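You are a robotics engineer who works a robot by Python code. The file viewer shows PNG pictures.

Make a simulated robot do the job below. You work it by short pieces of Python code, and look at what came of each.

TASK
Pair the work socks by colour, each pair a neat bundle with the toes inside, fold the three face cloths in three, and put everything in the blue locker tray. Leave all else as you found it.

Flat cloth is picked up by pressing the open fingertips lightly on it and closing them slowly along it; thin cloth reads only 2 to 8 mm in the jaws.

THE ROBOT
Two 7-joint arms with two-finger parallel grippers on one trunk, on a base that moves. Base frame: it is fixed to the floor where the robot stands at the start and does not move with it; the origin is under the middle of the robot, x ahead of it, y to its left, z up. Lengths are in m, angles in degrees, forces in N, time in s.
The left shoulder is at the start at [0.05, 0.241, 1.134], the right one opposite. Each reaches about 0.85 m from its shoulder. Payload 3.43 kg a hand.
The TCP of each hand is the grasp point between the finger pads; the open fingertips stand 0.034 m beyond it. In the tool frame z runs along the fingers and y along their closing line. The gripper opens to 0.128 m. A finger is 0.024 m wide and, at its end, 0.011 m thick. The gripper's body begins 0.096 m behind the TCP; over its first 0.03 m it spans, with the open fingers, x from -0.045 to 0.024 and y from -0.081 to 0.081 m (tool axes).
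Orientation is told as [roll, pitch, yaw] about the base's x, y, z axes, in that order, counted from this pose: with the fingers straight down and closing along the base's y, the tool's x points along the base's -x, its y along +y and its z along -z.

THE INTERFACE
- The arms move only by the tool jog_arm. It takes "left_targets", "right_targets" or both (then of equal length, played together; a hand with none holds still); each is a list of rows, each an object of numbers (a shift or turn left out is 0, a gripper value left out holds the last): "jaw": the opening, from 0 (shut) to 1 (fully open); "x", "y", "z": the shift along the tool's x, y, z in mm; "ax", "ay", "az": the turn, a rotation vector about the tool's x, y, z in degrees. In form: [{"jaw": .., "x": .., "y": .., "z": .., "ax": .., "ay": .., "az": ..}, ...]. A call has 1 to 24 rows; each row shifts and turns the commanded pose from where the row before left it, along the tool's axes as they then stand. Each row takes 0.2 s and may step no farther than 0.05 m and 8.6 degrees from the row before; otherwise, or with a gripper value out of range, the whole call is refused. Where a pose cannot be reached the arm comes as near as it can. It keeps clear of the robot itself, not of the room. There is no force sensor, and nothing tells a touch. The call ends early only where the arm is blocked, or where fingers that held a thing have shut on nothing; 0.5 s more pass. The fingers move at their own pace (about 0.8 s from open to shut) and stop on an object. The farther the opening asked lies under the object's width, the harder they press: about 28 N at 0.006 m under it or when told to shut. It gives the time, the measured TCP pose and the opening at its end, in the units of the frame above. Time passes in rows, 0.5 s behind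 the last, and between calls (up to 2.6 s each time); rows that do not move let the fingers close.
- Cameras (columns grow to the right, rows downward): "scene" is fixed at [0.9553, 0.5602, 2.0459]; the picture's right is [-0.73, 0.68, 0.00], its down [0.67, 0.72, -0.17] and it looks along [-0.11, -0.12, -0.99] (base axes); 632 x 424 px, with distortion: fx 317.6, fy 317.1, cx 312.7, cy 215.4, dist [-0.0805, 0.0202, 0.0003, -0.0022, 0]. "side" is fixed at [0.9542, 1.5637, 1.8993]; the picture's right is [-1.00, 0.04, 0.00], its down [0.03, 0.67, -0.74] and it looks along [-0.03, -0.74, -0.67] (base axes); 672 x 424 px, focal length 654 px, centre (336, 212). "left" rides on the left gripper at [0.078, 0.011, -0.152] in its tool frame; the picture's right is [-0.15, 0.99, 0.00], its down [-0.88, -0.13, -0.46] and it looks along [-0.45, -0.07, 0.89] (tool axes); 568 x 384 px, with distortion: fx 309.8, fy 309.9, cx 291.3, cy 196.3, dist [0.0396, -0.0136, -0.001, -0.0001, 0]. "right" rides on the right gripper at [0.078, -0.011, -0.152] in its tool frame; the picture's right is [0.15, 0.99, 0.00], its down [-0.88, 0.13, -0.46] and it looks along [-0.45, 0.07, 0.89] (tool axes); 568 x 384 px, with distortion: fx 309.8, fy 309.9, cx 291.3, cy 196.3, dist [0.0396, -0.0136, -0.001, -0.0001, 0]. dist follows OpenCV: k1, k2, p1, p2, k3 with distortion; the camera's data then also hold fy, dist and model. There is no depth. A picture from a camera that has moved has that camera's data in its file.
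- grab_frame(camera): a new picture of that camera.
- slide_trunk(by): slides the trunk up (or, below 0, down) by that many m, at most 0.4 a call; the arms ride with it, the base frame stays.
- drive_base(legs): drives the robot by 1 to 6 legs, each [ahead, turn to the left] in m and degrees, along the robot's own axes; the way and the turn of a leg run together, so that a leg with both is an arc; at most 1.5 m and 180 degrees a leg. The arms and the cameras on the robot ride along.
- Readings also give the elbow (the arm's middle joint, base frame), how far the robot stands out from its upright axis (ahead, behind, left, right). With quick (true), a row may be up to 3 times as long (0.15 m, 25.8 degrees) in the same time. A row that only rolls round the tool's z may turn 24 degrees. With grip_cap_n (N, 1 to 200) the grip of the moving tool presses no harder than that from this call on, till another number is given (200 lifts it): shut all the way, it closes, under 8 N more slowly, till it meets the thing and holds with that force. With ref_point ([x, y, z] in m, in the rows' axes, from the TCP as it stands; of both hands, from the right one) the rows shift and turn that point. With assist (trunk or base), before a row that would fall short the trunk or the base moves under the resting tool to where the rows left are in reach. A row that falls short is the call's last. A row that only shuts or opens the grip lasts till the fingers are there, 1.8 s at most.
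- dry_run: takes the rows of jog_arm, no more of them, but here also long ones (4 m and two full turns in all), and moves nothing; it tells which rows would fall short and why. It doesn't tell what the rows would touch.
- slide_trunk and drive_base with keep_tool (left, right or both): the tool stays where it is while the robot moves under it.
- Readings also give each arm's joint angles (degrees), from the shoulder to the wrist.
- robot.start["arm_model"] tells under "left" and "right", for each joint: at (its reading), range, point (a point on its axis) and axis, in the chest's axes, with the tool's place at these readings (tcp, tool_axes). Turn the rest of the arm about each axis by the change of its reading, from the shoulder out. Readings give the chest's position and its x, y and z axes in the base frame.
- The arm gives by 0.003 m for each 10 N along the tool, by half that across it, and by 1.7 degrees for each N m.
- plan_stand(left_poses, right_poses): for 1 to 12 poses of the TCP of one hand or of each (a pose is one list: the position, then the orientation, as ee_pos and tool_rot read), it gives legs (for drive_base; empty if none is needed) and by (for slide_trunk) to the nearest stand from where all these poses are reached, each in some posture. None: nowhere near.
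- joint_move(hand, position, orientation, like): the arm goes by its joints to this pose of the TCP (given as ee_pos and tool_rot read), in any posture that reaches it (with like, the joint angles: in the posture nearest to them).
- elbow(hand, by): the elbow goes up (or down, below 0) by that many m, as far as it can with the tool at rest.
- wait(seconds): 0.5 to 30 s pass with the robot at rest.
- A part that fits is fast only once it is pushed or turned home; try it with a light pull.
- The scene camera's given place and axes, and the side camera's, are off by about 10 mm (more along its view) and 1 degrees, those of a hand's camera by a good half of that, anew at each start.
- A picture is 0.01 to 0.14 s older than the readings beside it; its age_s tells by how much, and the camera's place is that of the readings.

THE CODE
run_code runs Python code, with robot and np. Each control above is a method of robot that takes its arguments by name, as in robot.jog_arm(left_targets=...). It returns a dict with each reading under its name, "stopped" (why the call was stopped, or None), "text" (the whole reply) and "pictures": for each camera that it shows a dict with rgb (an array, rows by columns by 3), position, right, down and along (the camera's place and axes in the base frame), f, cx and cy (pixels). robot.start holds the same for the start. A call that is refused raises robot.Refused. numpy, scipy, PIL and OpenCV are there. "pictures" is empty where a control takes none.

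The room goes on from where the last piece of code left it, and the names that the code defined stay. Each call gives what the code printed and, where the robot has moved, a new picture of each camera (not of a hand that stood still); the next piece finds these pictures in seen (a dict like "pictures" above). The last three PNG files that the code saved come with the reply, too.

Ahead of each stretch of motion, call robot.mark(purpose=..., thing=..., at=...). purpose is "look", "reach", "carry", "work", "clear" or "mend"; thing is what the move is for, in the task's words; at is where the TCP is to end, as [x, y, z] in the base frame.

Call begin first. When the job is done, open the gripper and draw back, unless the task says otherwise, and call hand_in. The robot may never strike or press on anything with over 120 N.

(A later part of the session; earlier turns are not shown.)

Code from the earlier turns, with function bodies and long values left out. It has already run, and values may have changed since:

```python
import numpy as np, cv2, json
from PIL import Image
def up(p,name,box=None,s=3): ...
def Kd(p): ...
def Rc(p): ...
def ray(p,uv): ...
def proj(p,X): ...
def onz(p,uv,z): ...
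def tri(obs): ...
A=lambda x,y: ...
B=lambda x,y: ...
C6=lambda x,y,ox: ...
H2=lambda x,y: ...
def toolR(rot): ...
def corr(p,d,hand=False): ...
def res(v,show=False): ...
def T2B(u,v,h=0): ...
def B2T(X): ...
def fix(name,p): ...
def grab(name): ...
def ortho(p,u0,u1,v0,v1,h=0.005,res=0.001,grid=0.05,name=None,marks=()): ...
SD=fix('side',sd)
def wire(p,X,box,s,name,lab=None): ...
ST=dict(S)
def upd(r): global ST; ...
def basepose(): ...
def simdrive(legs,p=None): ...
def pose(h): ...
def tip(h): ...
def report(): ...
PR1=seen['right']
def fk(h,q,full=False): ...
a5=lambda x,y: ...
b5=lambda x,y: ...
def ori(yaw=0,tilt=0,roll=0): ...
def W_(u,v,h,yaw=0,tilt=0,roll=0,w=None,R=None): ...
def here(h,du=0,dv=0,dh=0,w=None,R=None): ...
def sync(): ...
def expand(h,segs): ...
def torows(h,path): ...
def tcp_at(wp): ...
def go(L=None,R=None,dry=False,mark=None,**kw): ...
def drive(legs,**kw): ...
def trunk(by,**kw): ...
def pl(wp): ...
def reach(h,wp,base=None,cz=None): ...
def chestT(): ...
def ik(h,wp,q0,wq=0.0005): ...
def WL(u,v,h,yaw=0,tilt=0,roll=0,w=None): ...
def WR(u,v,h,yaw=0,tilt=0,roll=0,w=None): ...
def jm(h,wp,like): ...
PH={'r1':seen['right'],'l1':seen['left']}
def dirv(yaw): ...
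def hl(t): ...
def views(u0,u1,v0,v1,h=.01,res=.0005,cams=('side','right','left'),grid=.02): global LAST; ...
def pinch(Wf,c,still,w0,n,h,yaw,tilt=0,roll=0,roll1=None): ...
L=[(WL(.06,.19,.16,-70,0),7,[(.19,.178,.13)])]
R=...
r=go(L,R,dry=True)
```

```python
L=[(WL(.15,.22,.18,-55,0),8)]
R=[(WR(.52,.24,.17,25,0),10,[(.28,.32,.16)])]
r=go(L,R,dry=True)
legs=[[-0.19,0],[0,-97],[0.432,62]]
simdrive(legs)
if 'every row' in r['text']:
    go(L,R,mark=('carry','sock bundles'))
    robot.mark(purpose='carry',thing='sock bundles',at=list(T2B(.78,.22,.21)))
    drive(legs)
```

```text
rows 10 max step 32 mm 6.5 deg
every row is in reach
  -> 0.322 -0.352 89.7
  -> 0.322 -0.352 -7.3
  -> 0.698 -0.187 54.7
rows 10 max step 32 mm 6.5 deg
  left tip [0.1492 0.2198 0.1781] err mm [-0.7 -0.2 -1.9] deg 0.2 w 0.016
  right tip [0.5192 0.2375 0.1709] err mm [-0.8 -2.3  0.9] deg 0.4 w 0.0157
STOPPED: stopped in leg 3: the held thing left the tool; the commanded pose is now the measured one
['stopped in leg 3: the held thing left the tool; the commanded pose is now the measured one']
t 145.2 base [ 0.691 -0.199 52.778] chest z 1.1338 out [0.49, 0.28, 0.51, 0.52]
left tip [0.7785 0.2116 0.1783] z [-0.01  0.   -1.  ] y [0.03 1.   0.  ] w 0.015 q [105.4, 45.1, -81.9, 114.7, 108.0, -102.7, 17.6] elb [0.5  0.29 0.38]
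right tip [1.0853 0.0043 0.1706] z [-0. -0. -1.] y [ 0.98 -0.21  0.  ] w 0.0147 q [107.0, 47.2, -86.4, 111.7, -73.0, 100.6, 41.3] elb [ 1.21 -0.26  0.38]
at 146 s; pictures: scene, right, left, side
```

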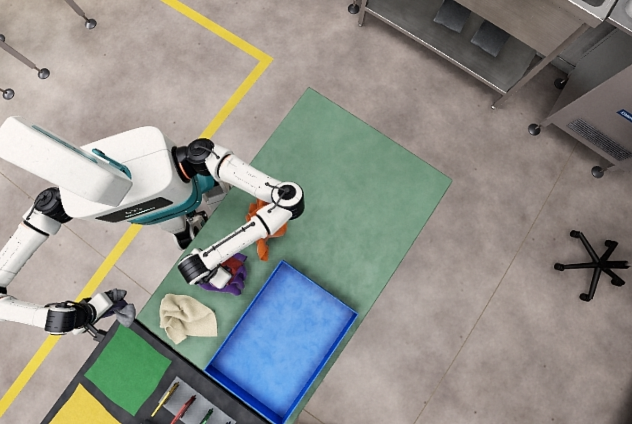

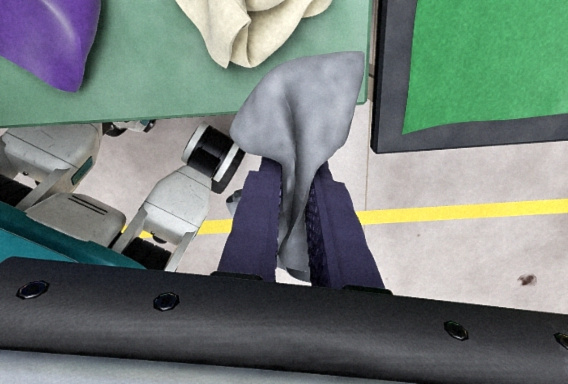

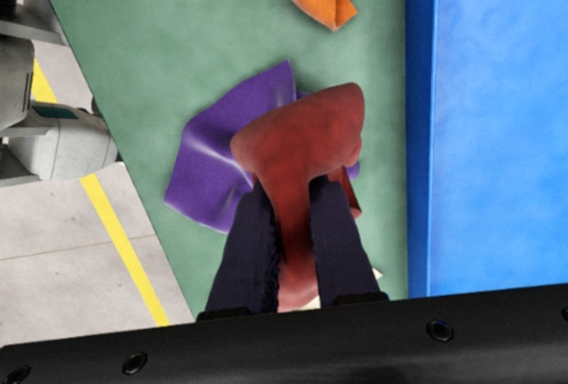

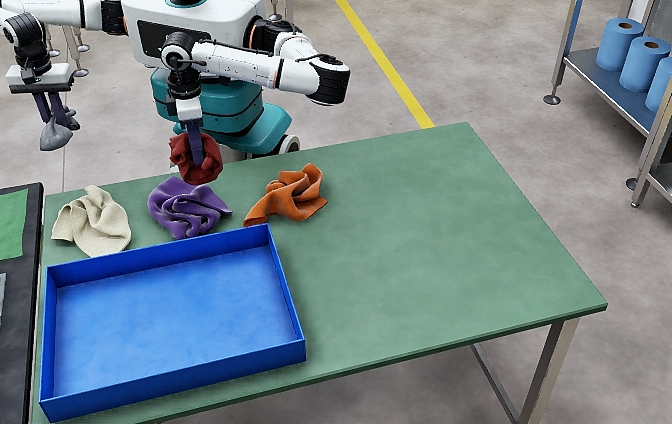

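```python
up(seen['side'],'a.png',(10,90,250,250),6)
PH['l2']=seen['left'];PH['r2']=seen['right']
print(ST['text'])
```

```text
time_s: 145.2
left_ee_pos: [1.196, 0.3723, 1.0323]
left_tool_rot: [0.2, 0.3, 10.8]
left_grip_width: 0.015
left_joint angles: [105.4, 45.1, -81.9, 114.7, 108.0, -102.7, 17.6]
left_elbow: [0.905, 0.387, 1.198]
right_ee_pos: [1.5405, 0.2373, 1.0246]
right_tool_rot: [0.0, -0.2, -89.3]
right_grip_width: 0.0147
right_joint angles: [107.0, 47.2, -86.4, 111.7, -73.0, 100.6, 41.3]
right_elbow: [1.723, 0.007, 1.201]
trunk travel left (down, up): [-0.305, 0.096]
robot x, y, heading: [1.2006, -0.047, 65.4]
stands out: [0.49, 0.28, 0.51, 0.52]
chest position: [1.1992, -0.0466, 1.1338]
chest axes: [[0.4127, 0.9109, -0.0001], [-0.9109, 0.4127, 0.0], [0.0, 0.0001, 1.0]]
stopped in leg 3: the held thing left the tool; the commanded pose is now the measured one
at 146 s; pictures: a.png
```

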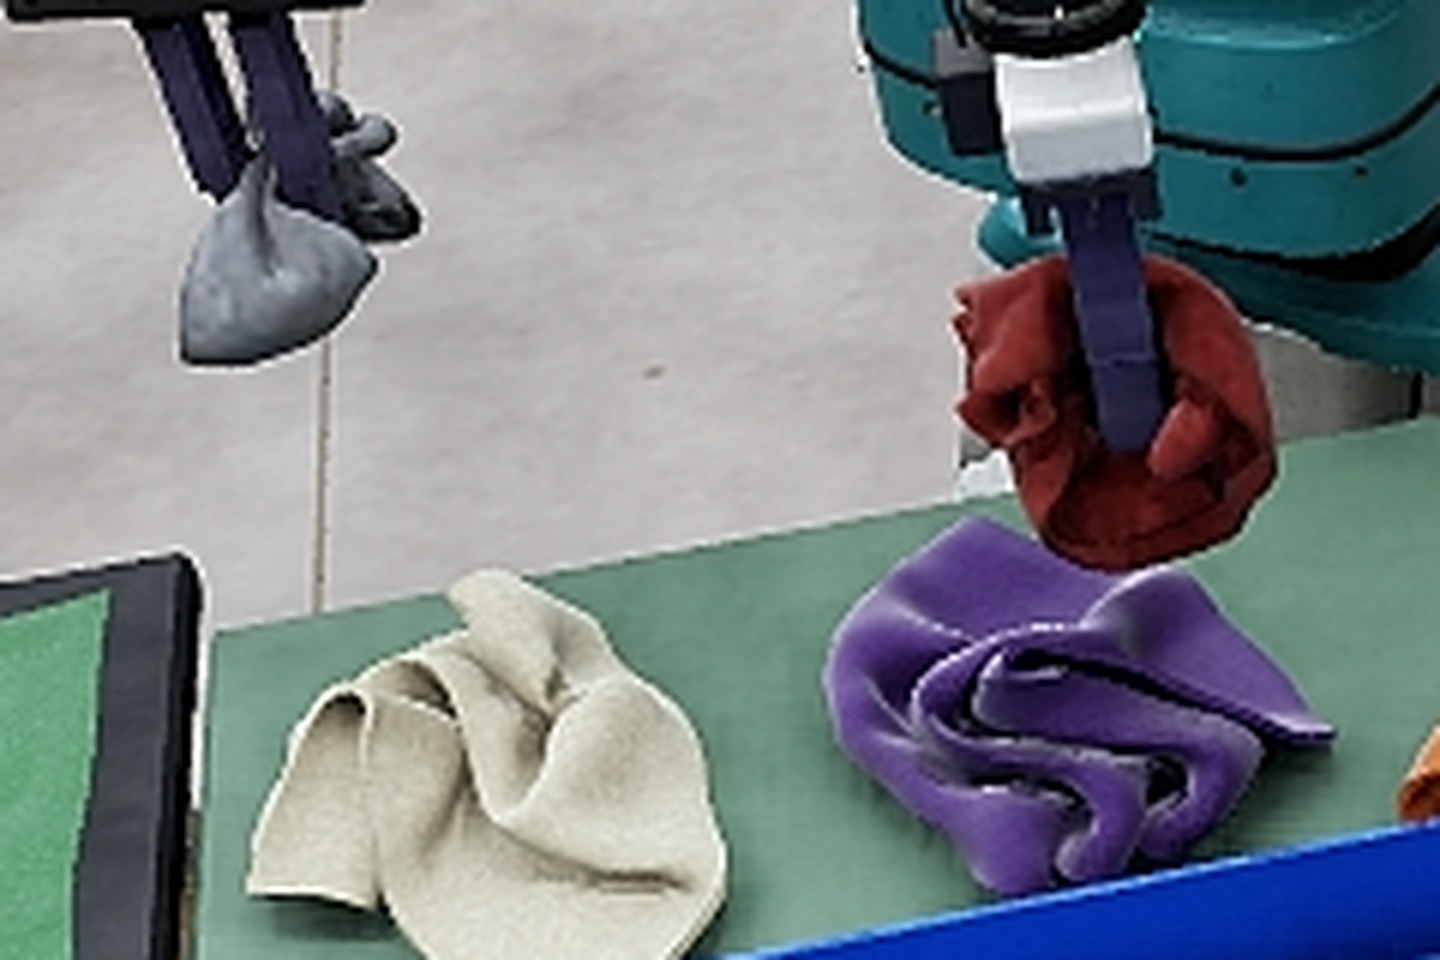

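```python
L=[(WL(1.04,.422,.13,-82,20,3,w=.010),10,[(.92,.36,.19)]),(WL(1.047,.424,.016,-82,22,3),7)]
r=go(L,None,dry=True)
if 'every row' in r['text']:
    go(L,None,mark=('carry','red sock bundle'))
    up(grab('side'),'a.png',(10,150,250,350),5)
```

```text
rows 17 max step 33 mm 2.3 deg
every row is in reach
rows 17 max step 33 mm 2.3 deg
  left tip [1.0473 0.4249 0.017 ] err mm [0.5 0.8 1. ] deg 0.4 w 0.0131
at 151 s; pictures: scene, left, side, a.png
```

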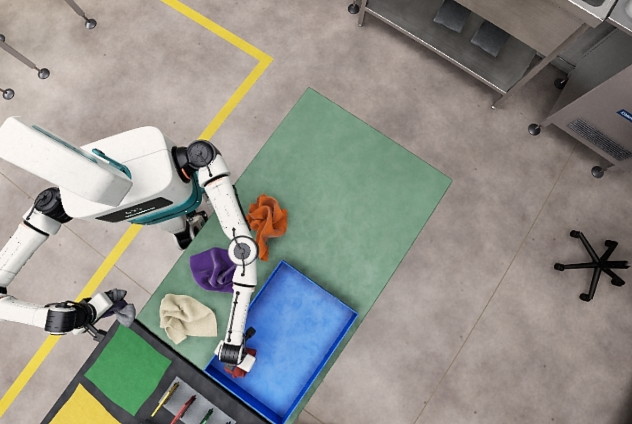

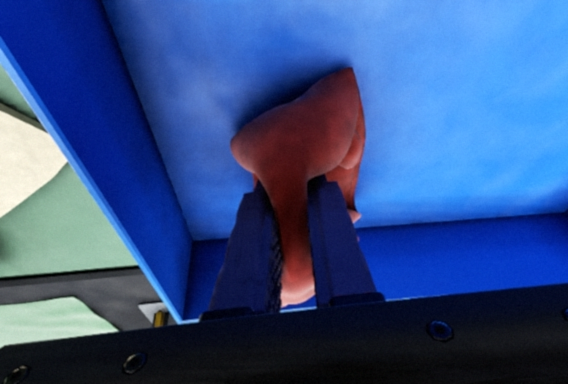

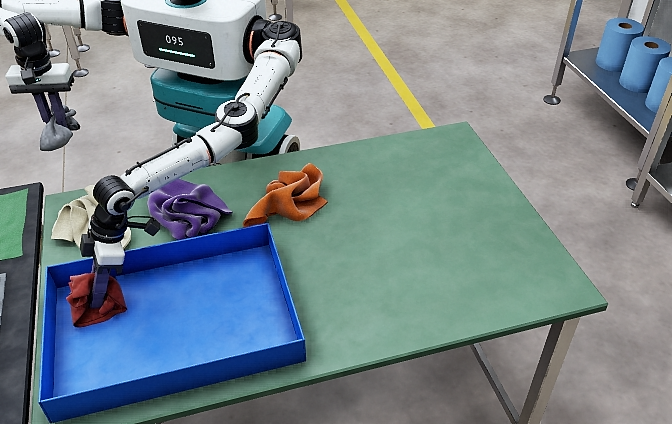

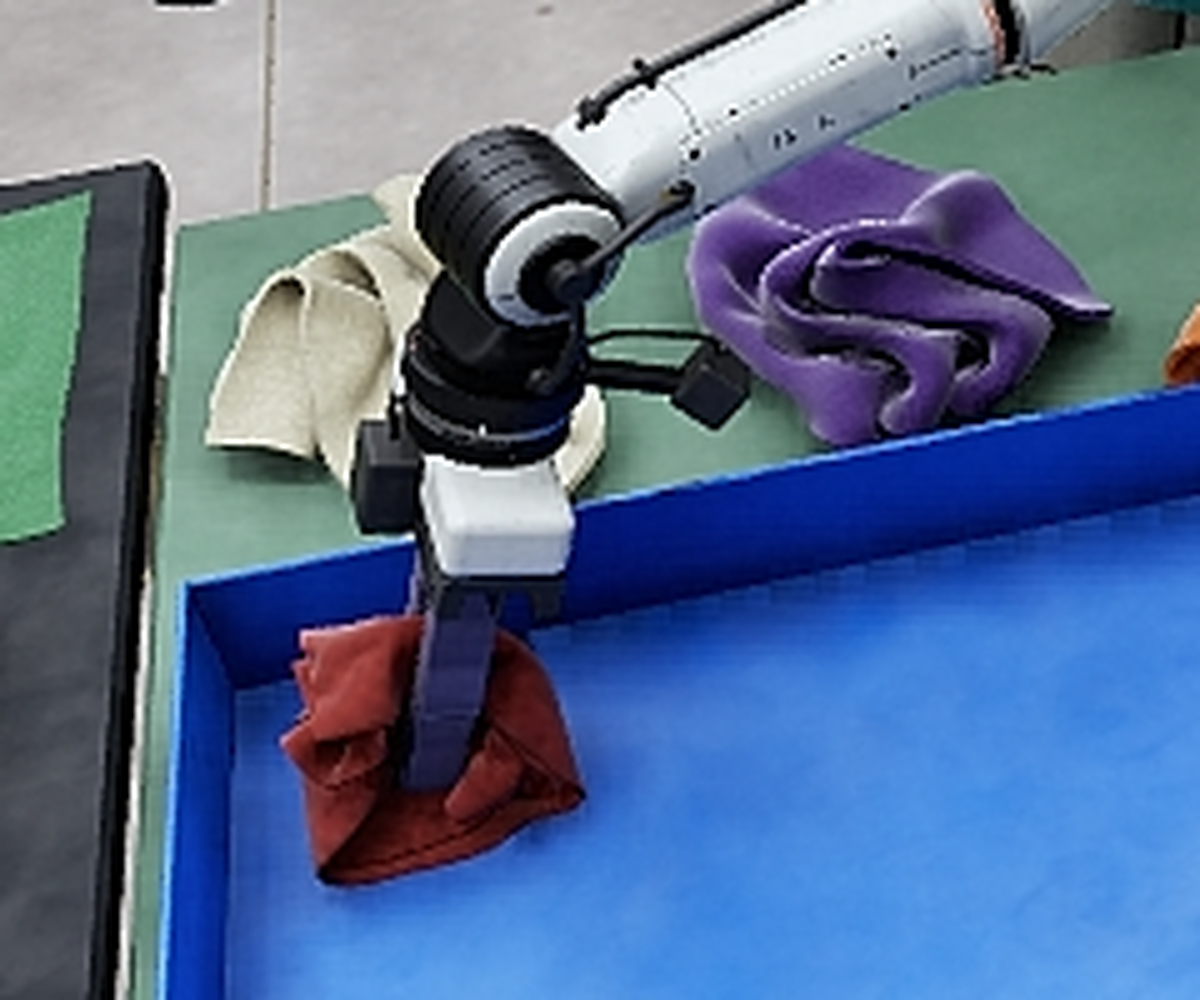

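```python
L=[(WL(1.047,.432,.016,-82,22,3),1),(WL(1.047,.432,.017,-82,22,3,w=.11),7),(None,1),(WL(1.012,.425,.115,-80,20,3),5)]
go(L,None,mark=('clear','red sock bundle'))
up(grab('side'),'a.png',(30,240,170,350),8)
```

```text
rows 14 max step 21 mm 0.6 deg
  left tip [1.0132 0.4255 0.1146] err mm [ 1.2  0.5 -0.4] deg 0.1 w 0.1101
at 155 s; pictures: scene, left, side, a.png
```

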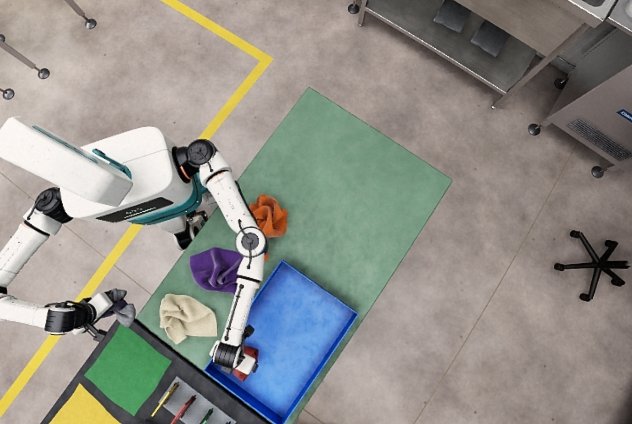

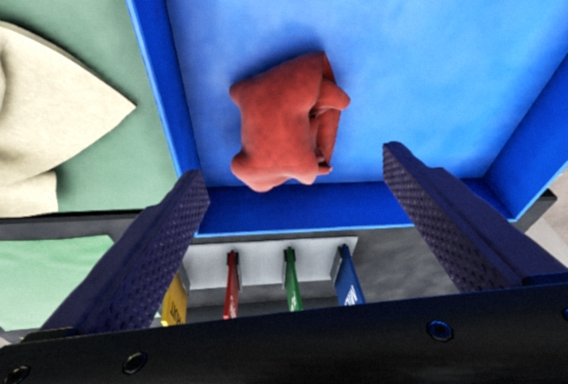

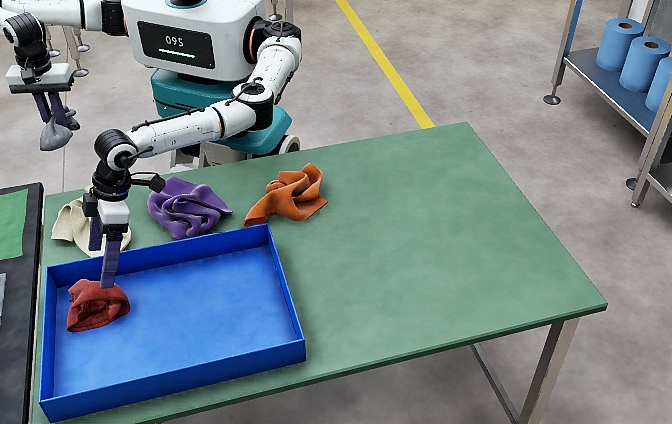

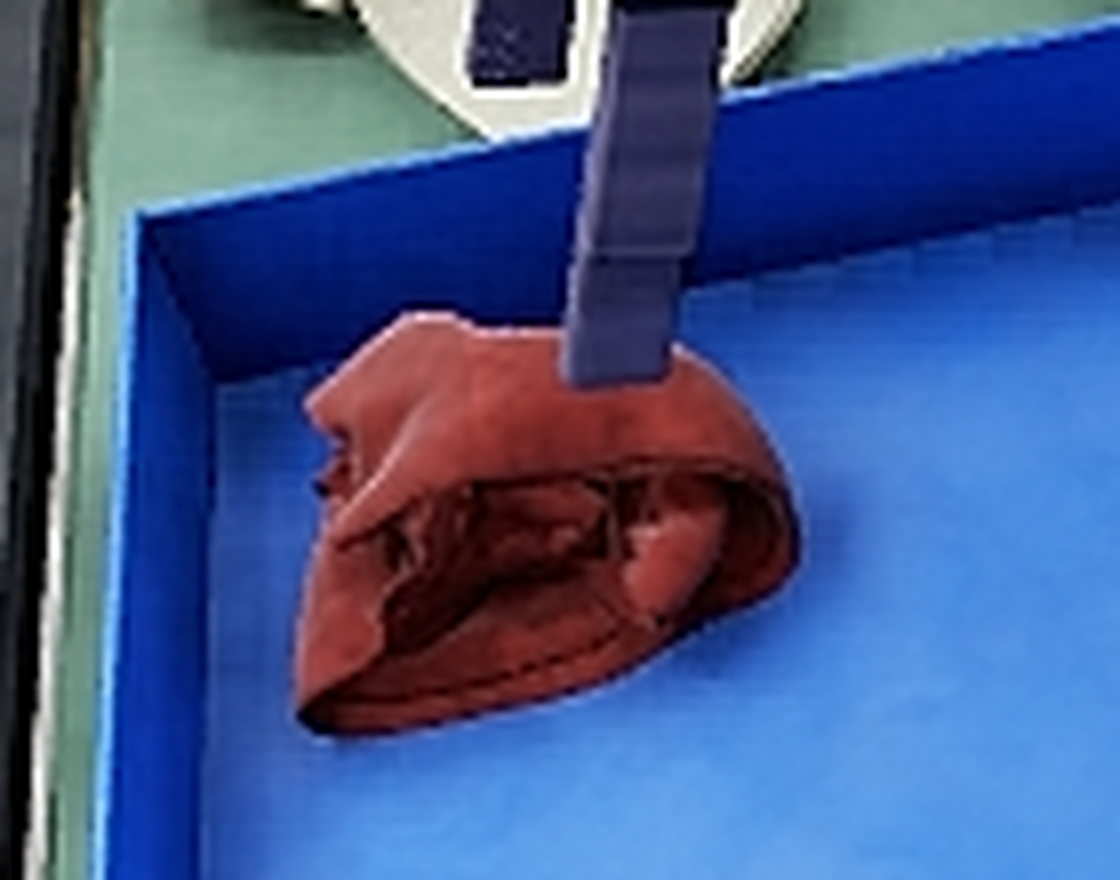

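```python
PL=fix('left',seen['left']); PS=fix('side',seen['side']); PH['l3']=seen['left']
up(PL,'a.png',(200,30,380,210),6)
s8=lambda x,y:(30+x/8-.5,240+y/8-.5)
for a,b in [((349,101),s8(645,625)),((323,53),s8(800,545)),((331,170),s8(305,725)),((311,183),s8(340,545)),((262,191),s8(308,405)),((310,115),s8(560,475))]:
    X,e=tri([(PL,a),(PS,b)]); print(B2T(X),e)
```

```text
[1.0128 0.4846 0.0238] [array([ 0.5, -1.5]), array([-0.6, -0.2])]
[0.9762 0.459  0.0137] [array([ 0.7, -3.1]), array([-1.1, -0.2])]
[1.099  0.484  0.0137] [array([ 0.7, -1.8]), array([-1. , -0.5])]
[1.0831 0.456  0.0477] [array([ 1.4, -3.2]), array([-1.5, -0.9])]
[1.09   0.4085 0.0507] [array([ 1. , -2.3]), array([-0.9, -0.7])]
[1.0231 0.4473 0.0403] [array([-1.9,  6.3]), array([2.5, 0.9])]
at 155 s; pictures: a.png
```

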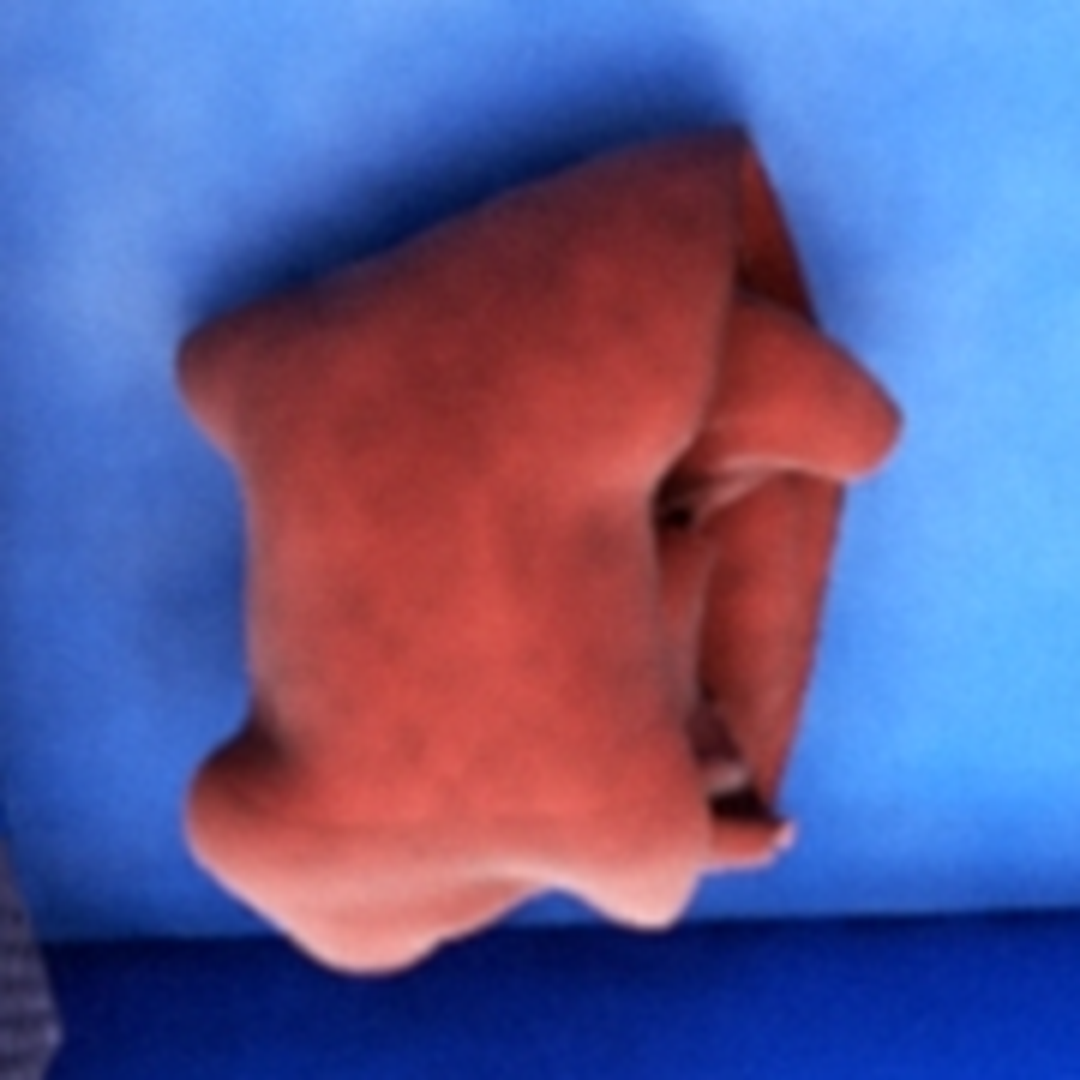

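```python
L=[(WL(1.03,.418,.08,-82,20,3,w=.025),4),(WL(1.035,.433,.027,-82,20,3),5),(None,1),(WL(1.02,.432,.11,-80,20,3),4)]
go(L,None,mark=('work','red sock bundle, patted flat'))
up(grab('side'),'a.png',(30,240,170,350),8)
```

```text
rows 14 max step 21 mm 0.5 deg
  left tip [1.0216 0.4324 0.1104] err mm [1.6 0.3 0.4] deg 0.1 w 0.0253
at 158 s; pictures: scene, left, side, a.png
```

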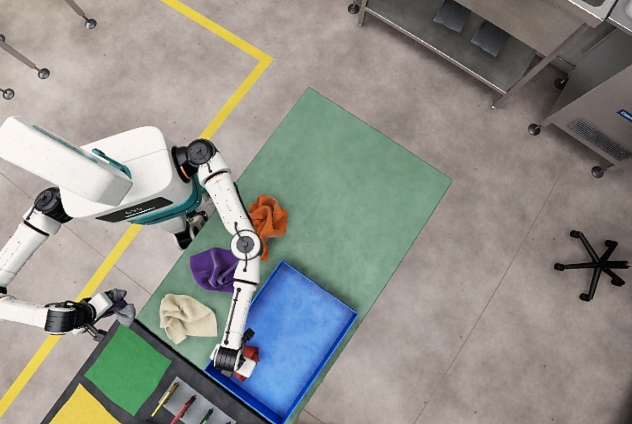

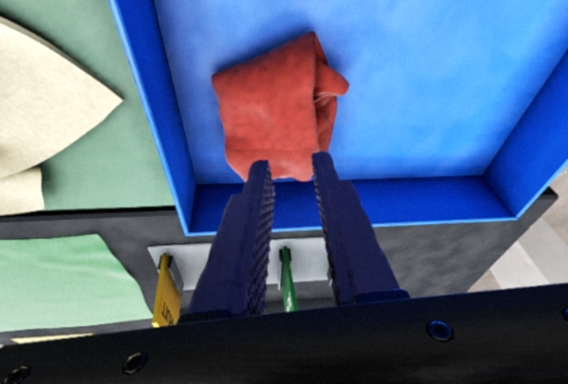

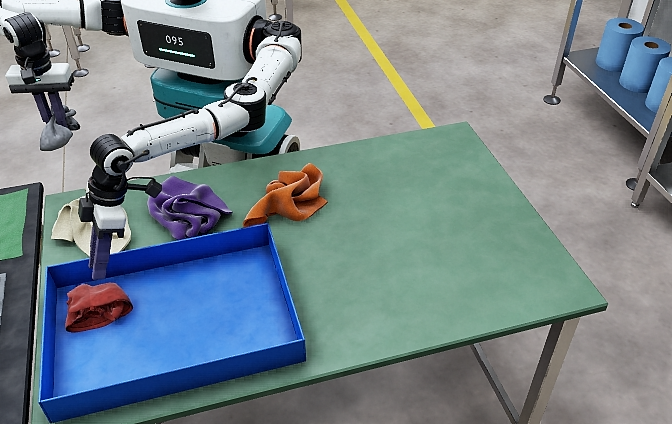

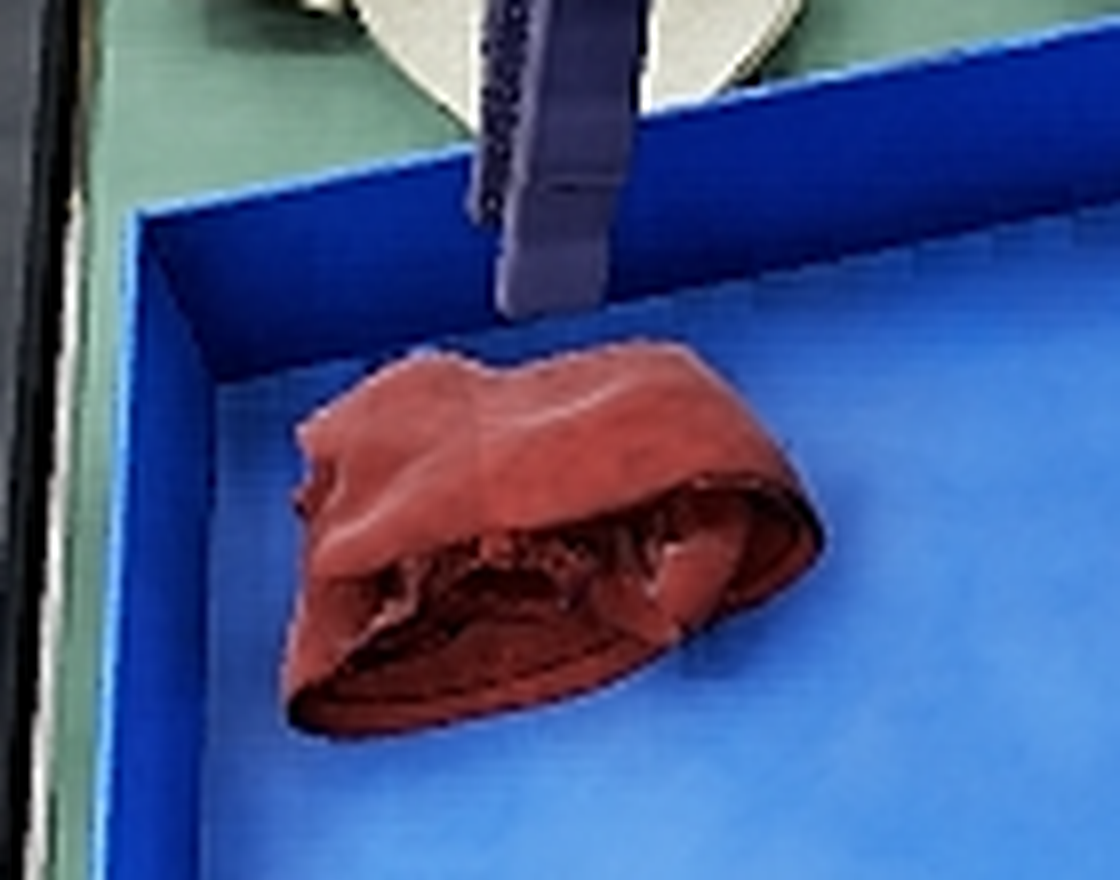

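```python
robot.mark(purpose='carry',thing='grey sock bundle',at=list(T2B(.90,.23,.2)))
drive([[0.04,37.2]])
PH['l4']=grab('left');PH['r4']=grab('right')
```

```text
[]
t 160.6 base [ 0.701 -0.159 90.478] chest z 1.1334 out [0.73, 0.28, 0.36, 0.52]
left tip [0.5824 0.5414 0.1095] z [ 0.19  0.29 -0.94] y [-0.75  0.66  0.05] w 0.0253 q [93.0, 13.6, -84.7, 42.6, 89.4, -76.1, -13.7] elb [0.41 0.19 0.33]
right tip [0.8934 0.2403 0.1701] z [-0.  0. -1.] y [ 0.9   0.43 -0.  ] w 0.0147 q [107.0, 47.4, -86.4, 112.0, -73.2, 100.4, 41.5] elb [1.16 0.11 0.38]
at 161 s; pictures: scene, right, left, side
```

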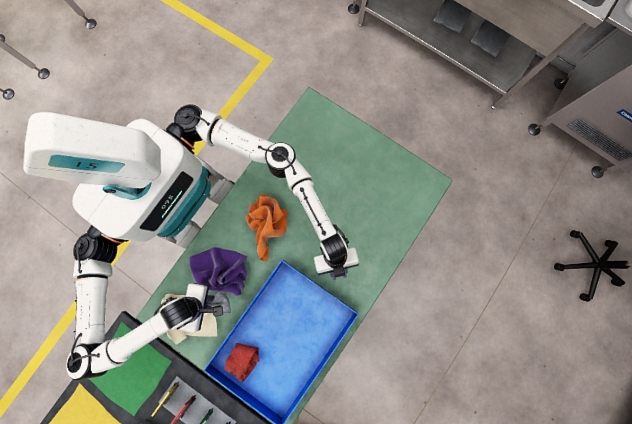

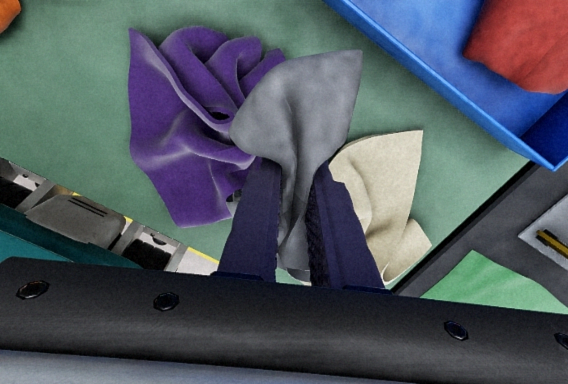

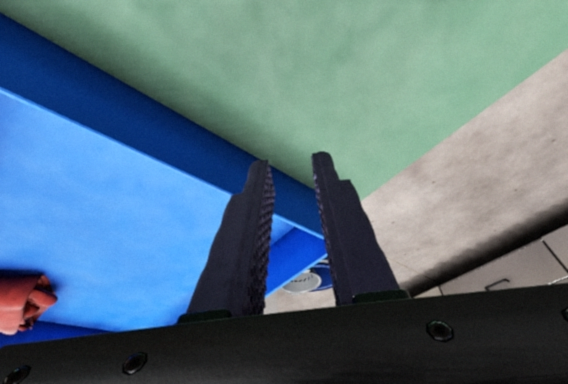

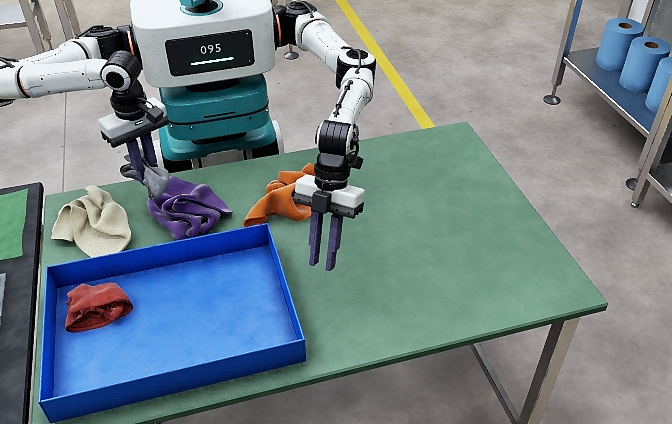

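```python
R=[(WR(1.04,.565,.12,-2,24),12,[(.99,.42,.18)]),(WR(1.046,.587,.014,-2,25),7)]
L=[(WL(.555,.26,.14,0,0,w=.04),12)]
r=go(L,R,dry=True)
if 'every row' in r['text']:
    go(L,R,mark=('carry','grey sock bundle'))
    up(grab('side'),'a.png',(30,260,190,410),6)
```

```text
rows 19 max step 29 mm 3.9 deg
every row is in reach
rows 19 max step 29 mm 3.9 deg
  left tip [0.5545 0.2601 0.1402] err mm [-0.5  0.1  0.2] deg 0.0 w 0.0403
  right tip [1.0454 0.5874 0.0151] err mm [-0.6  0.4  1.1] deg 0.1 w 0.0144
at 165 s; pictures: scene, right, left, side, a.png
```

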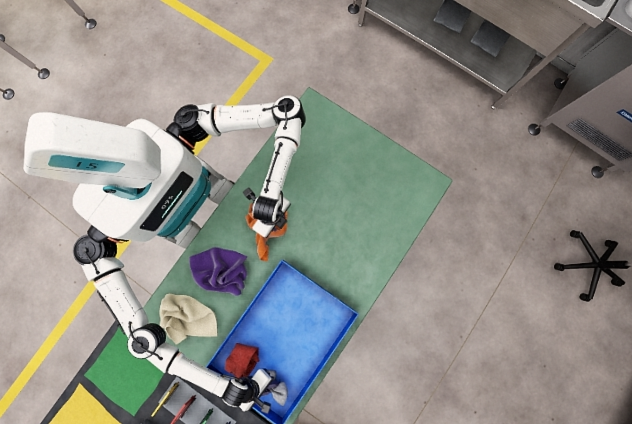

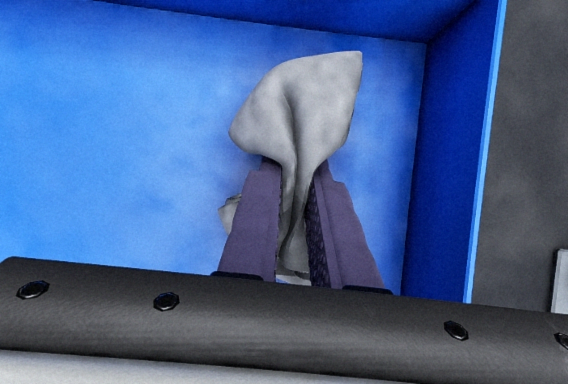

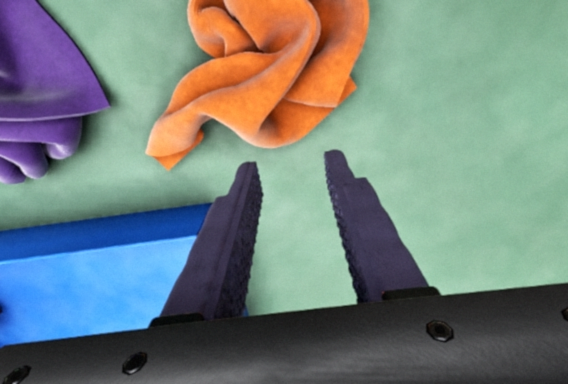

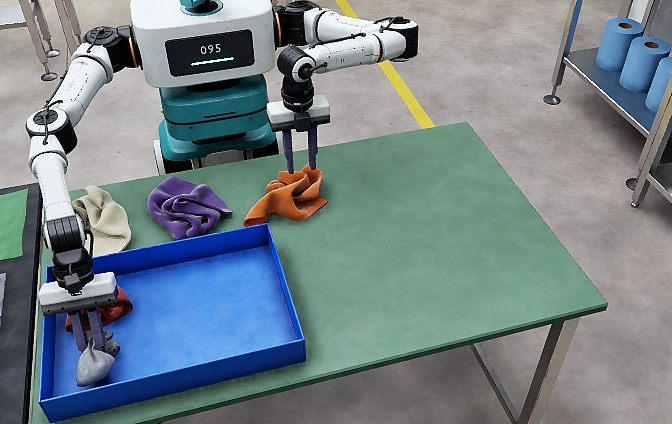

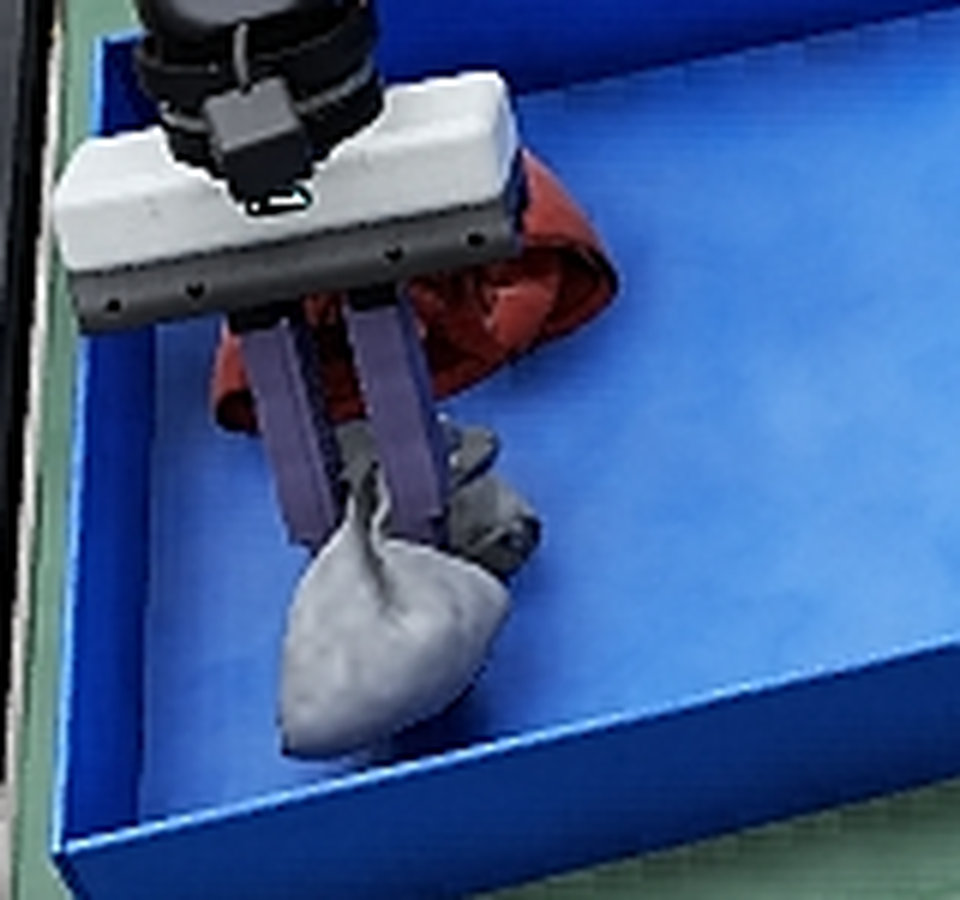

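```python
PH['l5']=grab('left')
R=[(WR(1.045,.587,.014,-2,25,w=.104),8),(None,1),(WR(1.04,.555,.10,-2,22),5)]
go(None,R,mark=('clear','grey sock bundle'))
up(grab('side'),'a.png',(30,260,190,410),6)
```

```text
rows 14 max step 18 mm 0.6 deg
  right tip [1.04   0.5552 0.0998] err mm [-0.1  0.3 -0.1] deg 0.2 w 0.104
at 170 s; pictures: scene, right, side, a.png
```

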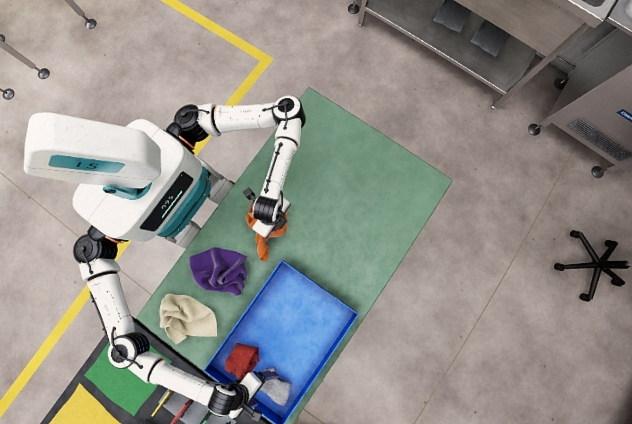

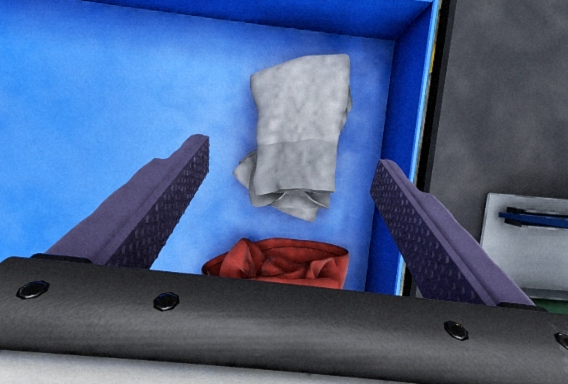

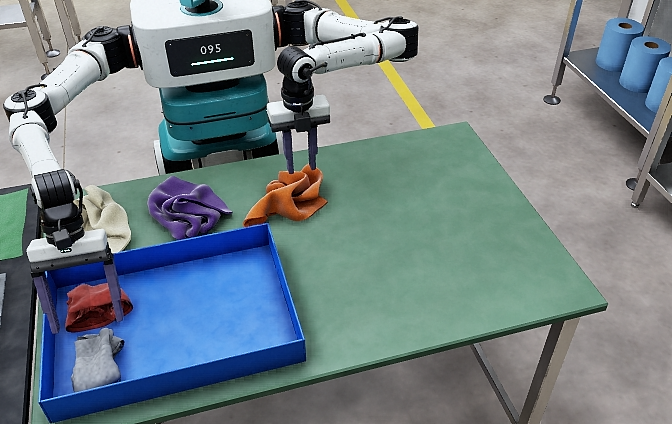

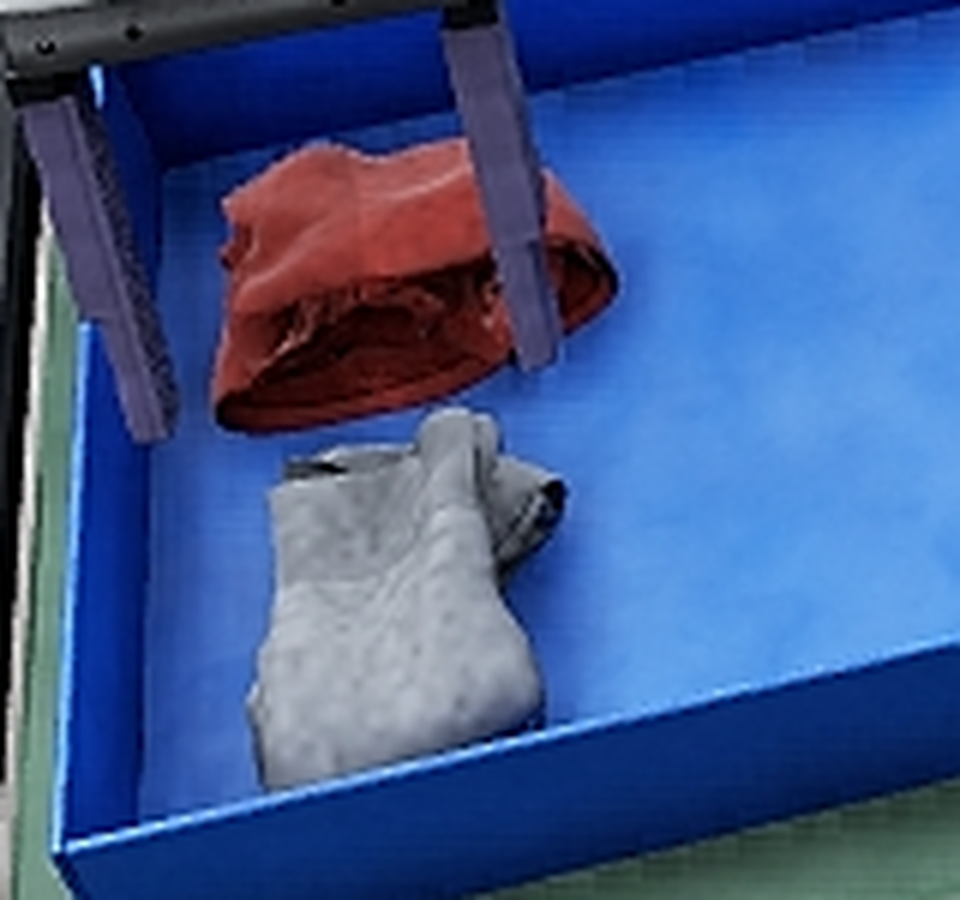

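```python
PH['r5']=grab('right')
im1=ortho(PH['l5'],.43,.75,.07,.35,h=.015,res=.0004,grid=.02)
im2=ortho(fix('right',PR1),.43,.75,.07,.35,h=.015,res=.0004,grid=.02)
Image.fromarray(np.hstack([im1,im2])).save('a.png')
ortho(PH['r4'],.68,1.18,.0,.36,h=.015,res=.0004,grid=.02,name='b.png')
up(SD,'c.png',(235,150,345,235),12)
```

```text
at 170 s; pictures: a.png, b.png, c.png
```

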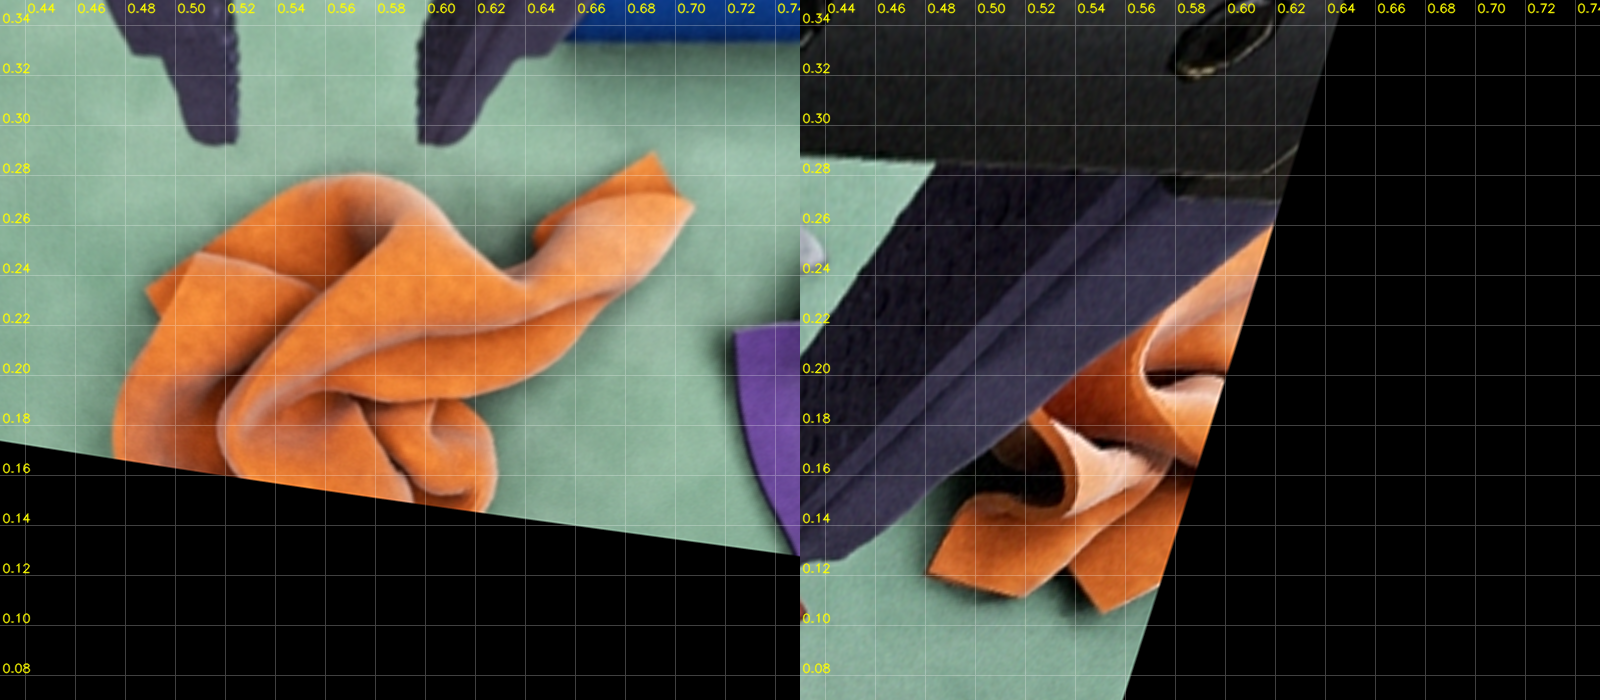

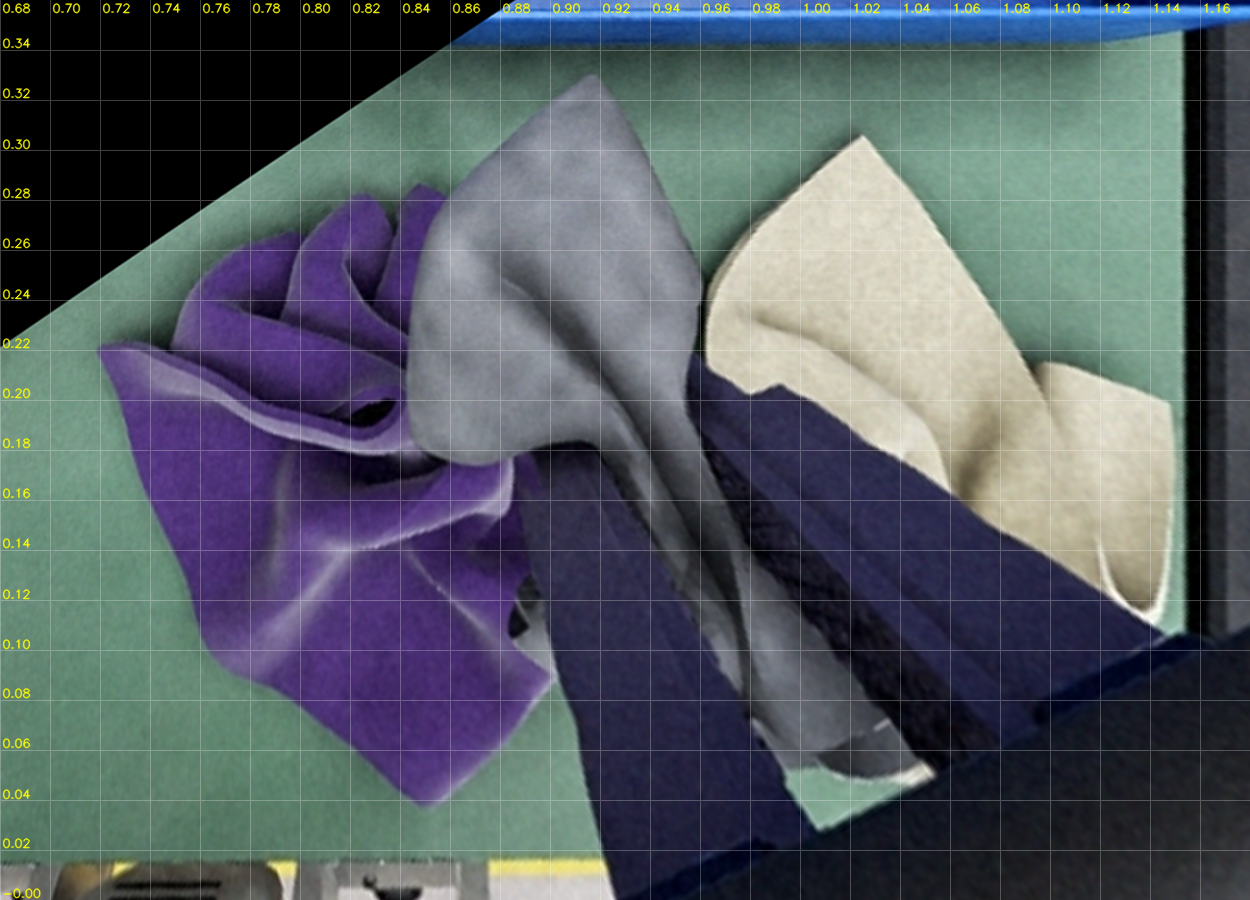

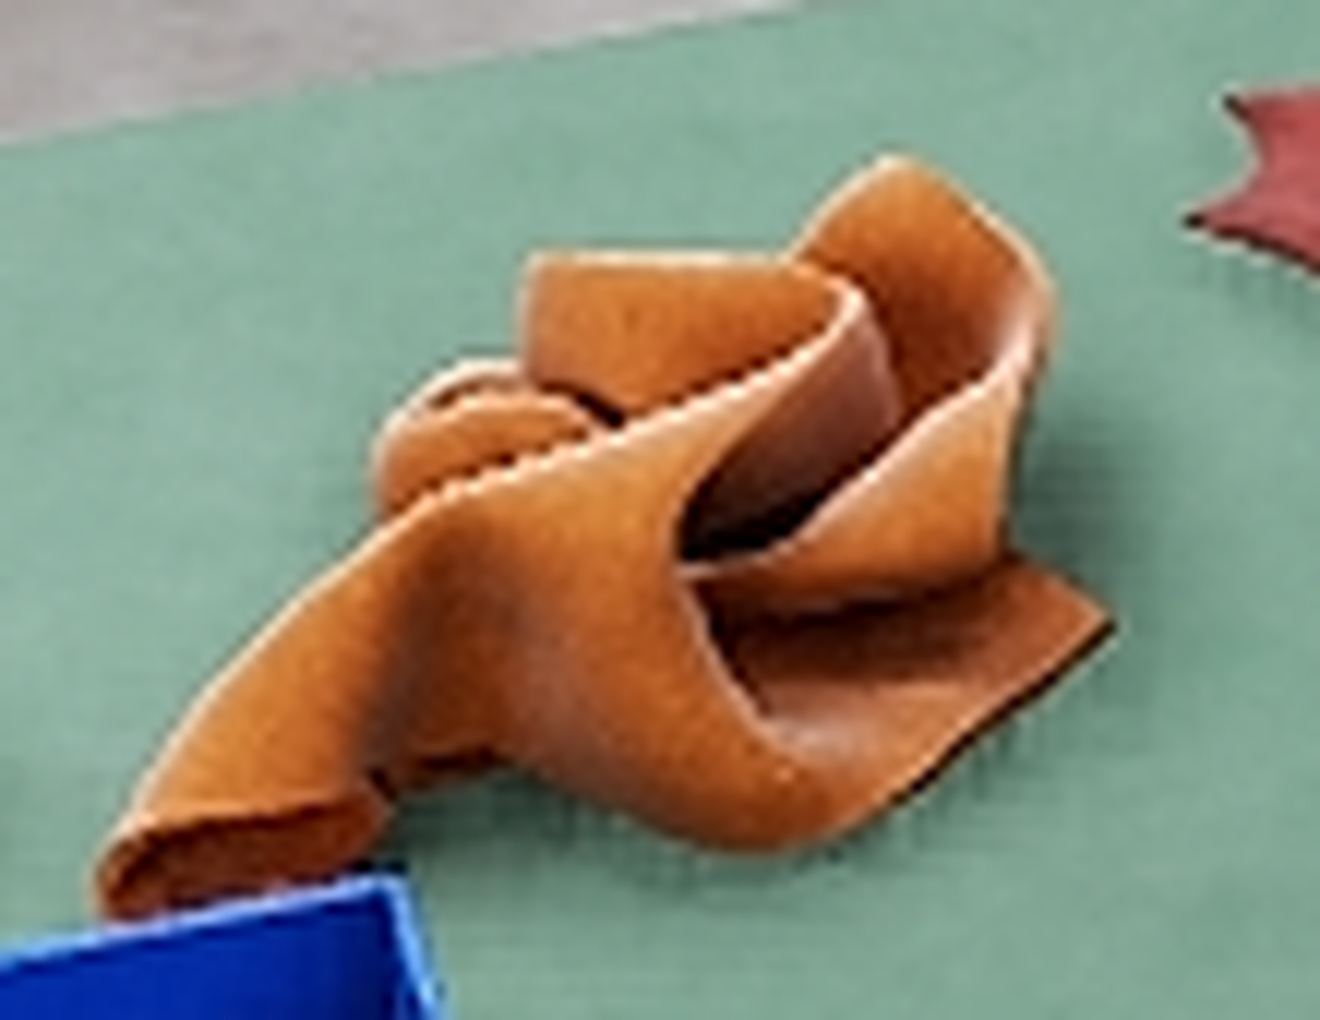

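```python
import os,glob
print(os.getcwd(),sorted(os.listdir('.'))[:200])
```

```text
/workdir/runs/start0 ['.link', '.mark', '.new', '.shown', 'a.png', 'b.png', 'c.png', 'now.json', 'pics', 'printed.txt']
at 170 s; pictures: none, as the robot has not moved
```

```python
fs=sorted(glob.glob('pics/*')); print(len(fs),[f for f in fs if 'right' in f][:80]); 
f=[f for f in fs if 'right' in f][0]; print(Image.open(f).info)
```

```text
390 ['pics/000_right.json', 'pics/000_right.png', 'pics/001_right.json', 'pics/001_right.png', 'pics/003_right.json', 'pics/003_right.png', 'pics/006_right.json', 'pics/006_right.png', 'pics/010_right.json', 'pics/010_right.png', 'pics/012_right.json', 'pics/012_right.png', 'pics/014_right.json', 'pics/014_right.png', 'pics/017_right.json', 'pics/017_right.png', 'pics/020_right.json', 'pics/020_right.png', 'pics/022_right.json', 'pics/022_right.png', 'pics/025_right.json', 'pics/025_right.png', 'pics/028_right.json', 'pics/028_right.png', 'pics/033_right.json', 'pics/033_right.png', 'pics/036_right.json', 'pics/036_right.png', 'pics/039_right.json', 'pics/039_right.png', 'pics/041_right.json', 'pics/041_right.png', 'pics/044_right.json', 'pics/044_right.png', 'pics/047_right.json', 'pics/047_right.png', 'pics/051_right.json', 'pics/051_right.png', 'pics/054_right.json', 'pics/054_right.png', 'pics/058_right.json', 'pics/058_right.png', 'pics/062_right.json', 'pics/062_right.png', 'pics/065_right.json', 'pics/065_right.png', 'pics/068_right.json', 'pics/068_right.png', 'pics/072_right.json', 'pics/072_right.png', 'pics/075_right.json', 'pics/075_right.png', 'pics/077_right.json', 'pics/077_right.png', 'pics/082_right.json', 'pics/082_right.png', 'pics/086_right.json', 'pics/086_right.png', 'pics/091_right.json', 'pics/091_right.png', 'pics/095_right.json',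 'pics/095_right.png', 'pics/098_right.json', 'pics/098_right.png', 'pics/101_right.json', 'pics/101_right.png', 'pics/107_right.json', 'pics/107_right.png', 'pics/111_right.json', 'pics/111_right.png', 'pics/115_right.json', 'pics/115_right.png', 'pics/118_right.json', 'pics/118_right.png', 'pics/121_right.json', 'pics/121_right.png', 'pics/124_right.json', 'pics/124_right.png', 'pics/125_right.json', 'pics/125_right.png']
Traceback (most recent call last):
  File "code55", line 3, in <module>
    f=[f for f in fs if 'right' in f][0]; print(Image.open(f).info)
                                                ~~~~~~~~~~^^^
PIL.UnidentifiedImageError: cannot identify image file 'pics/000_right.json'
at 170 s; pictures: none, as the robot has not moved
```

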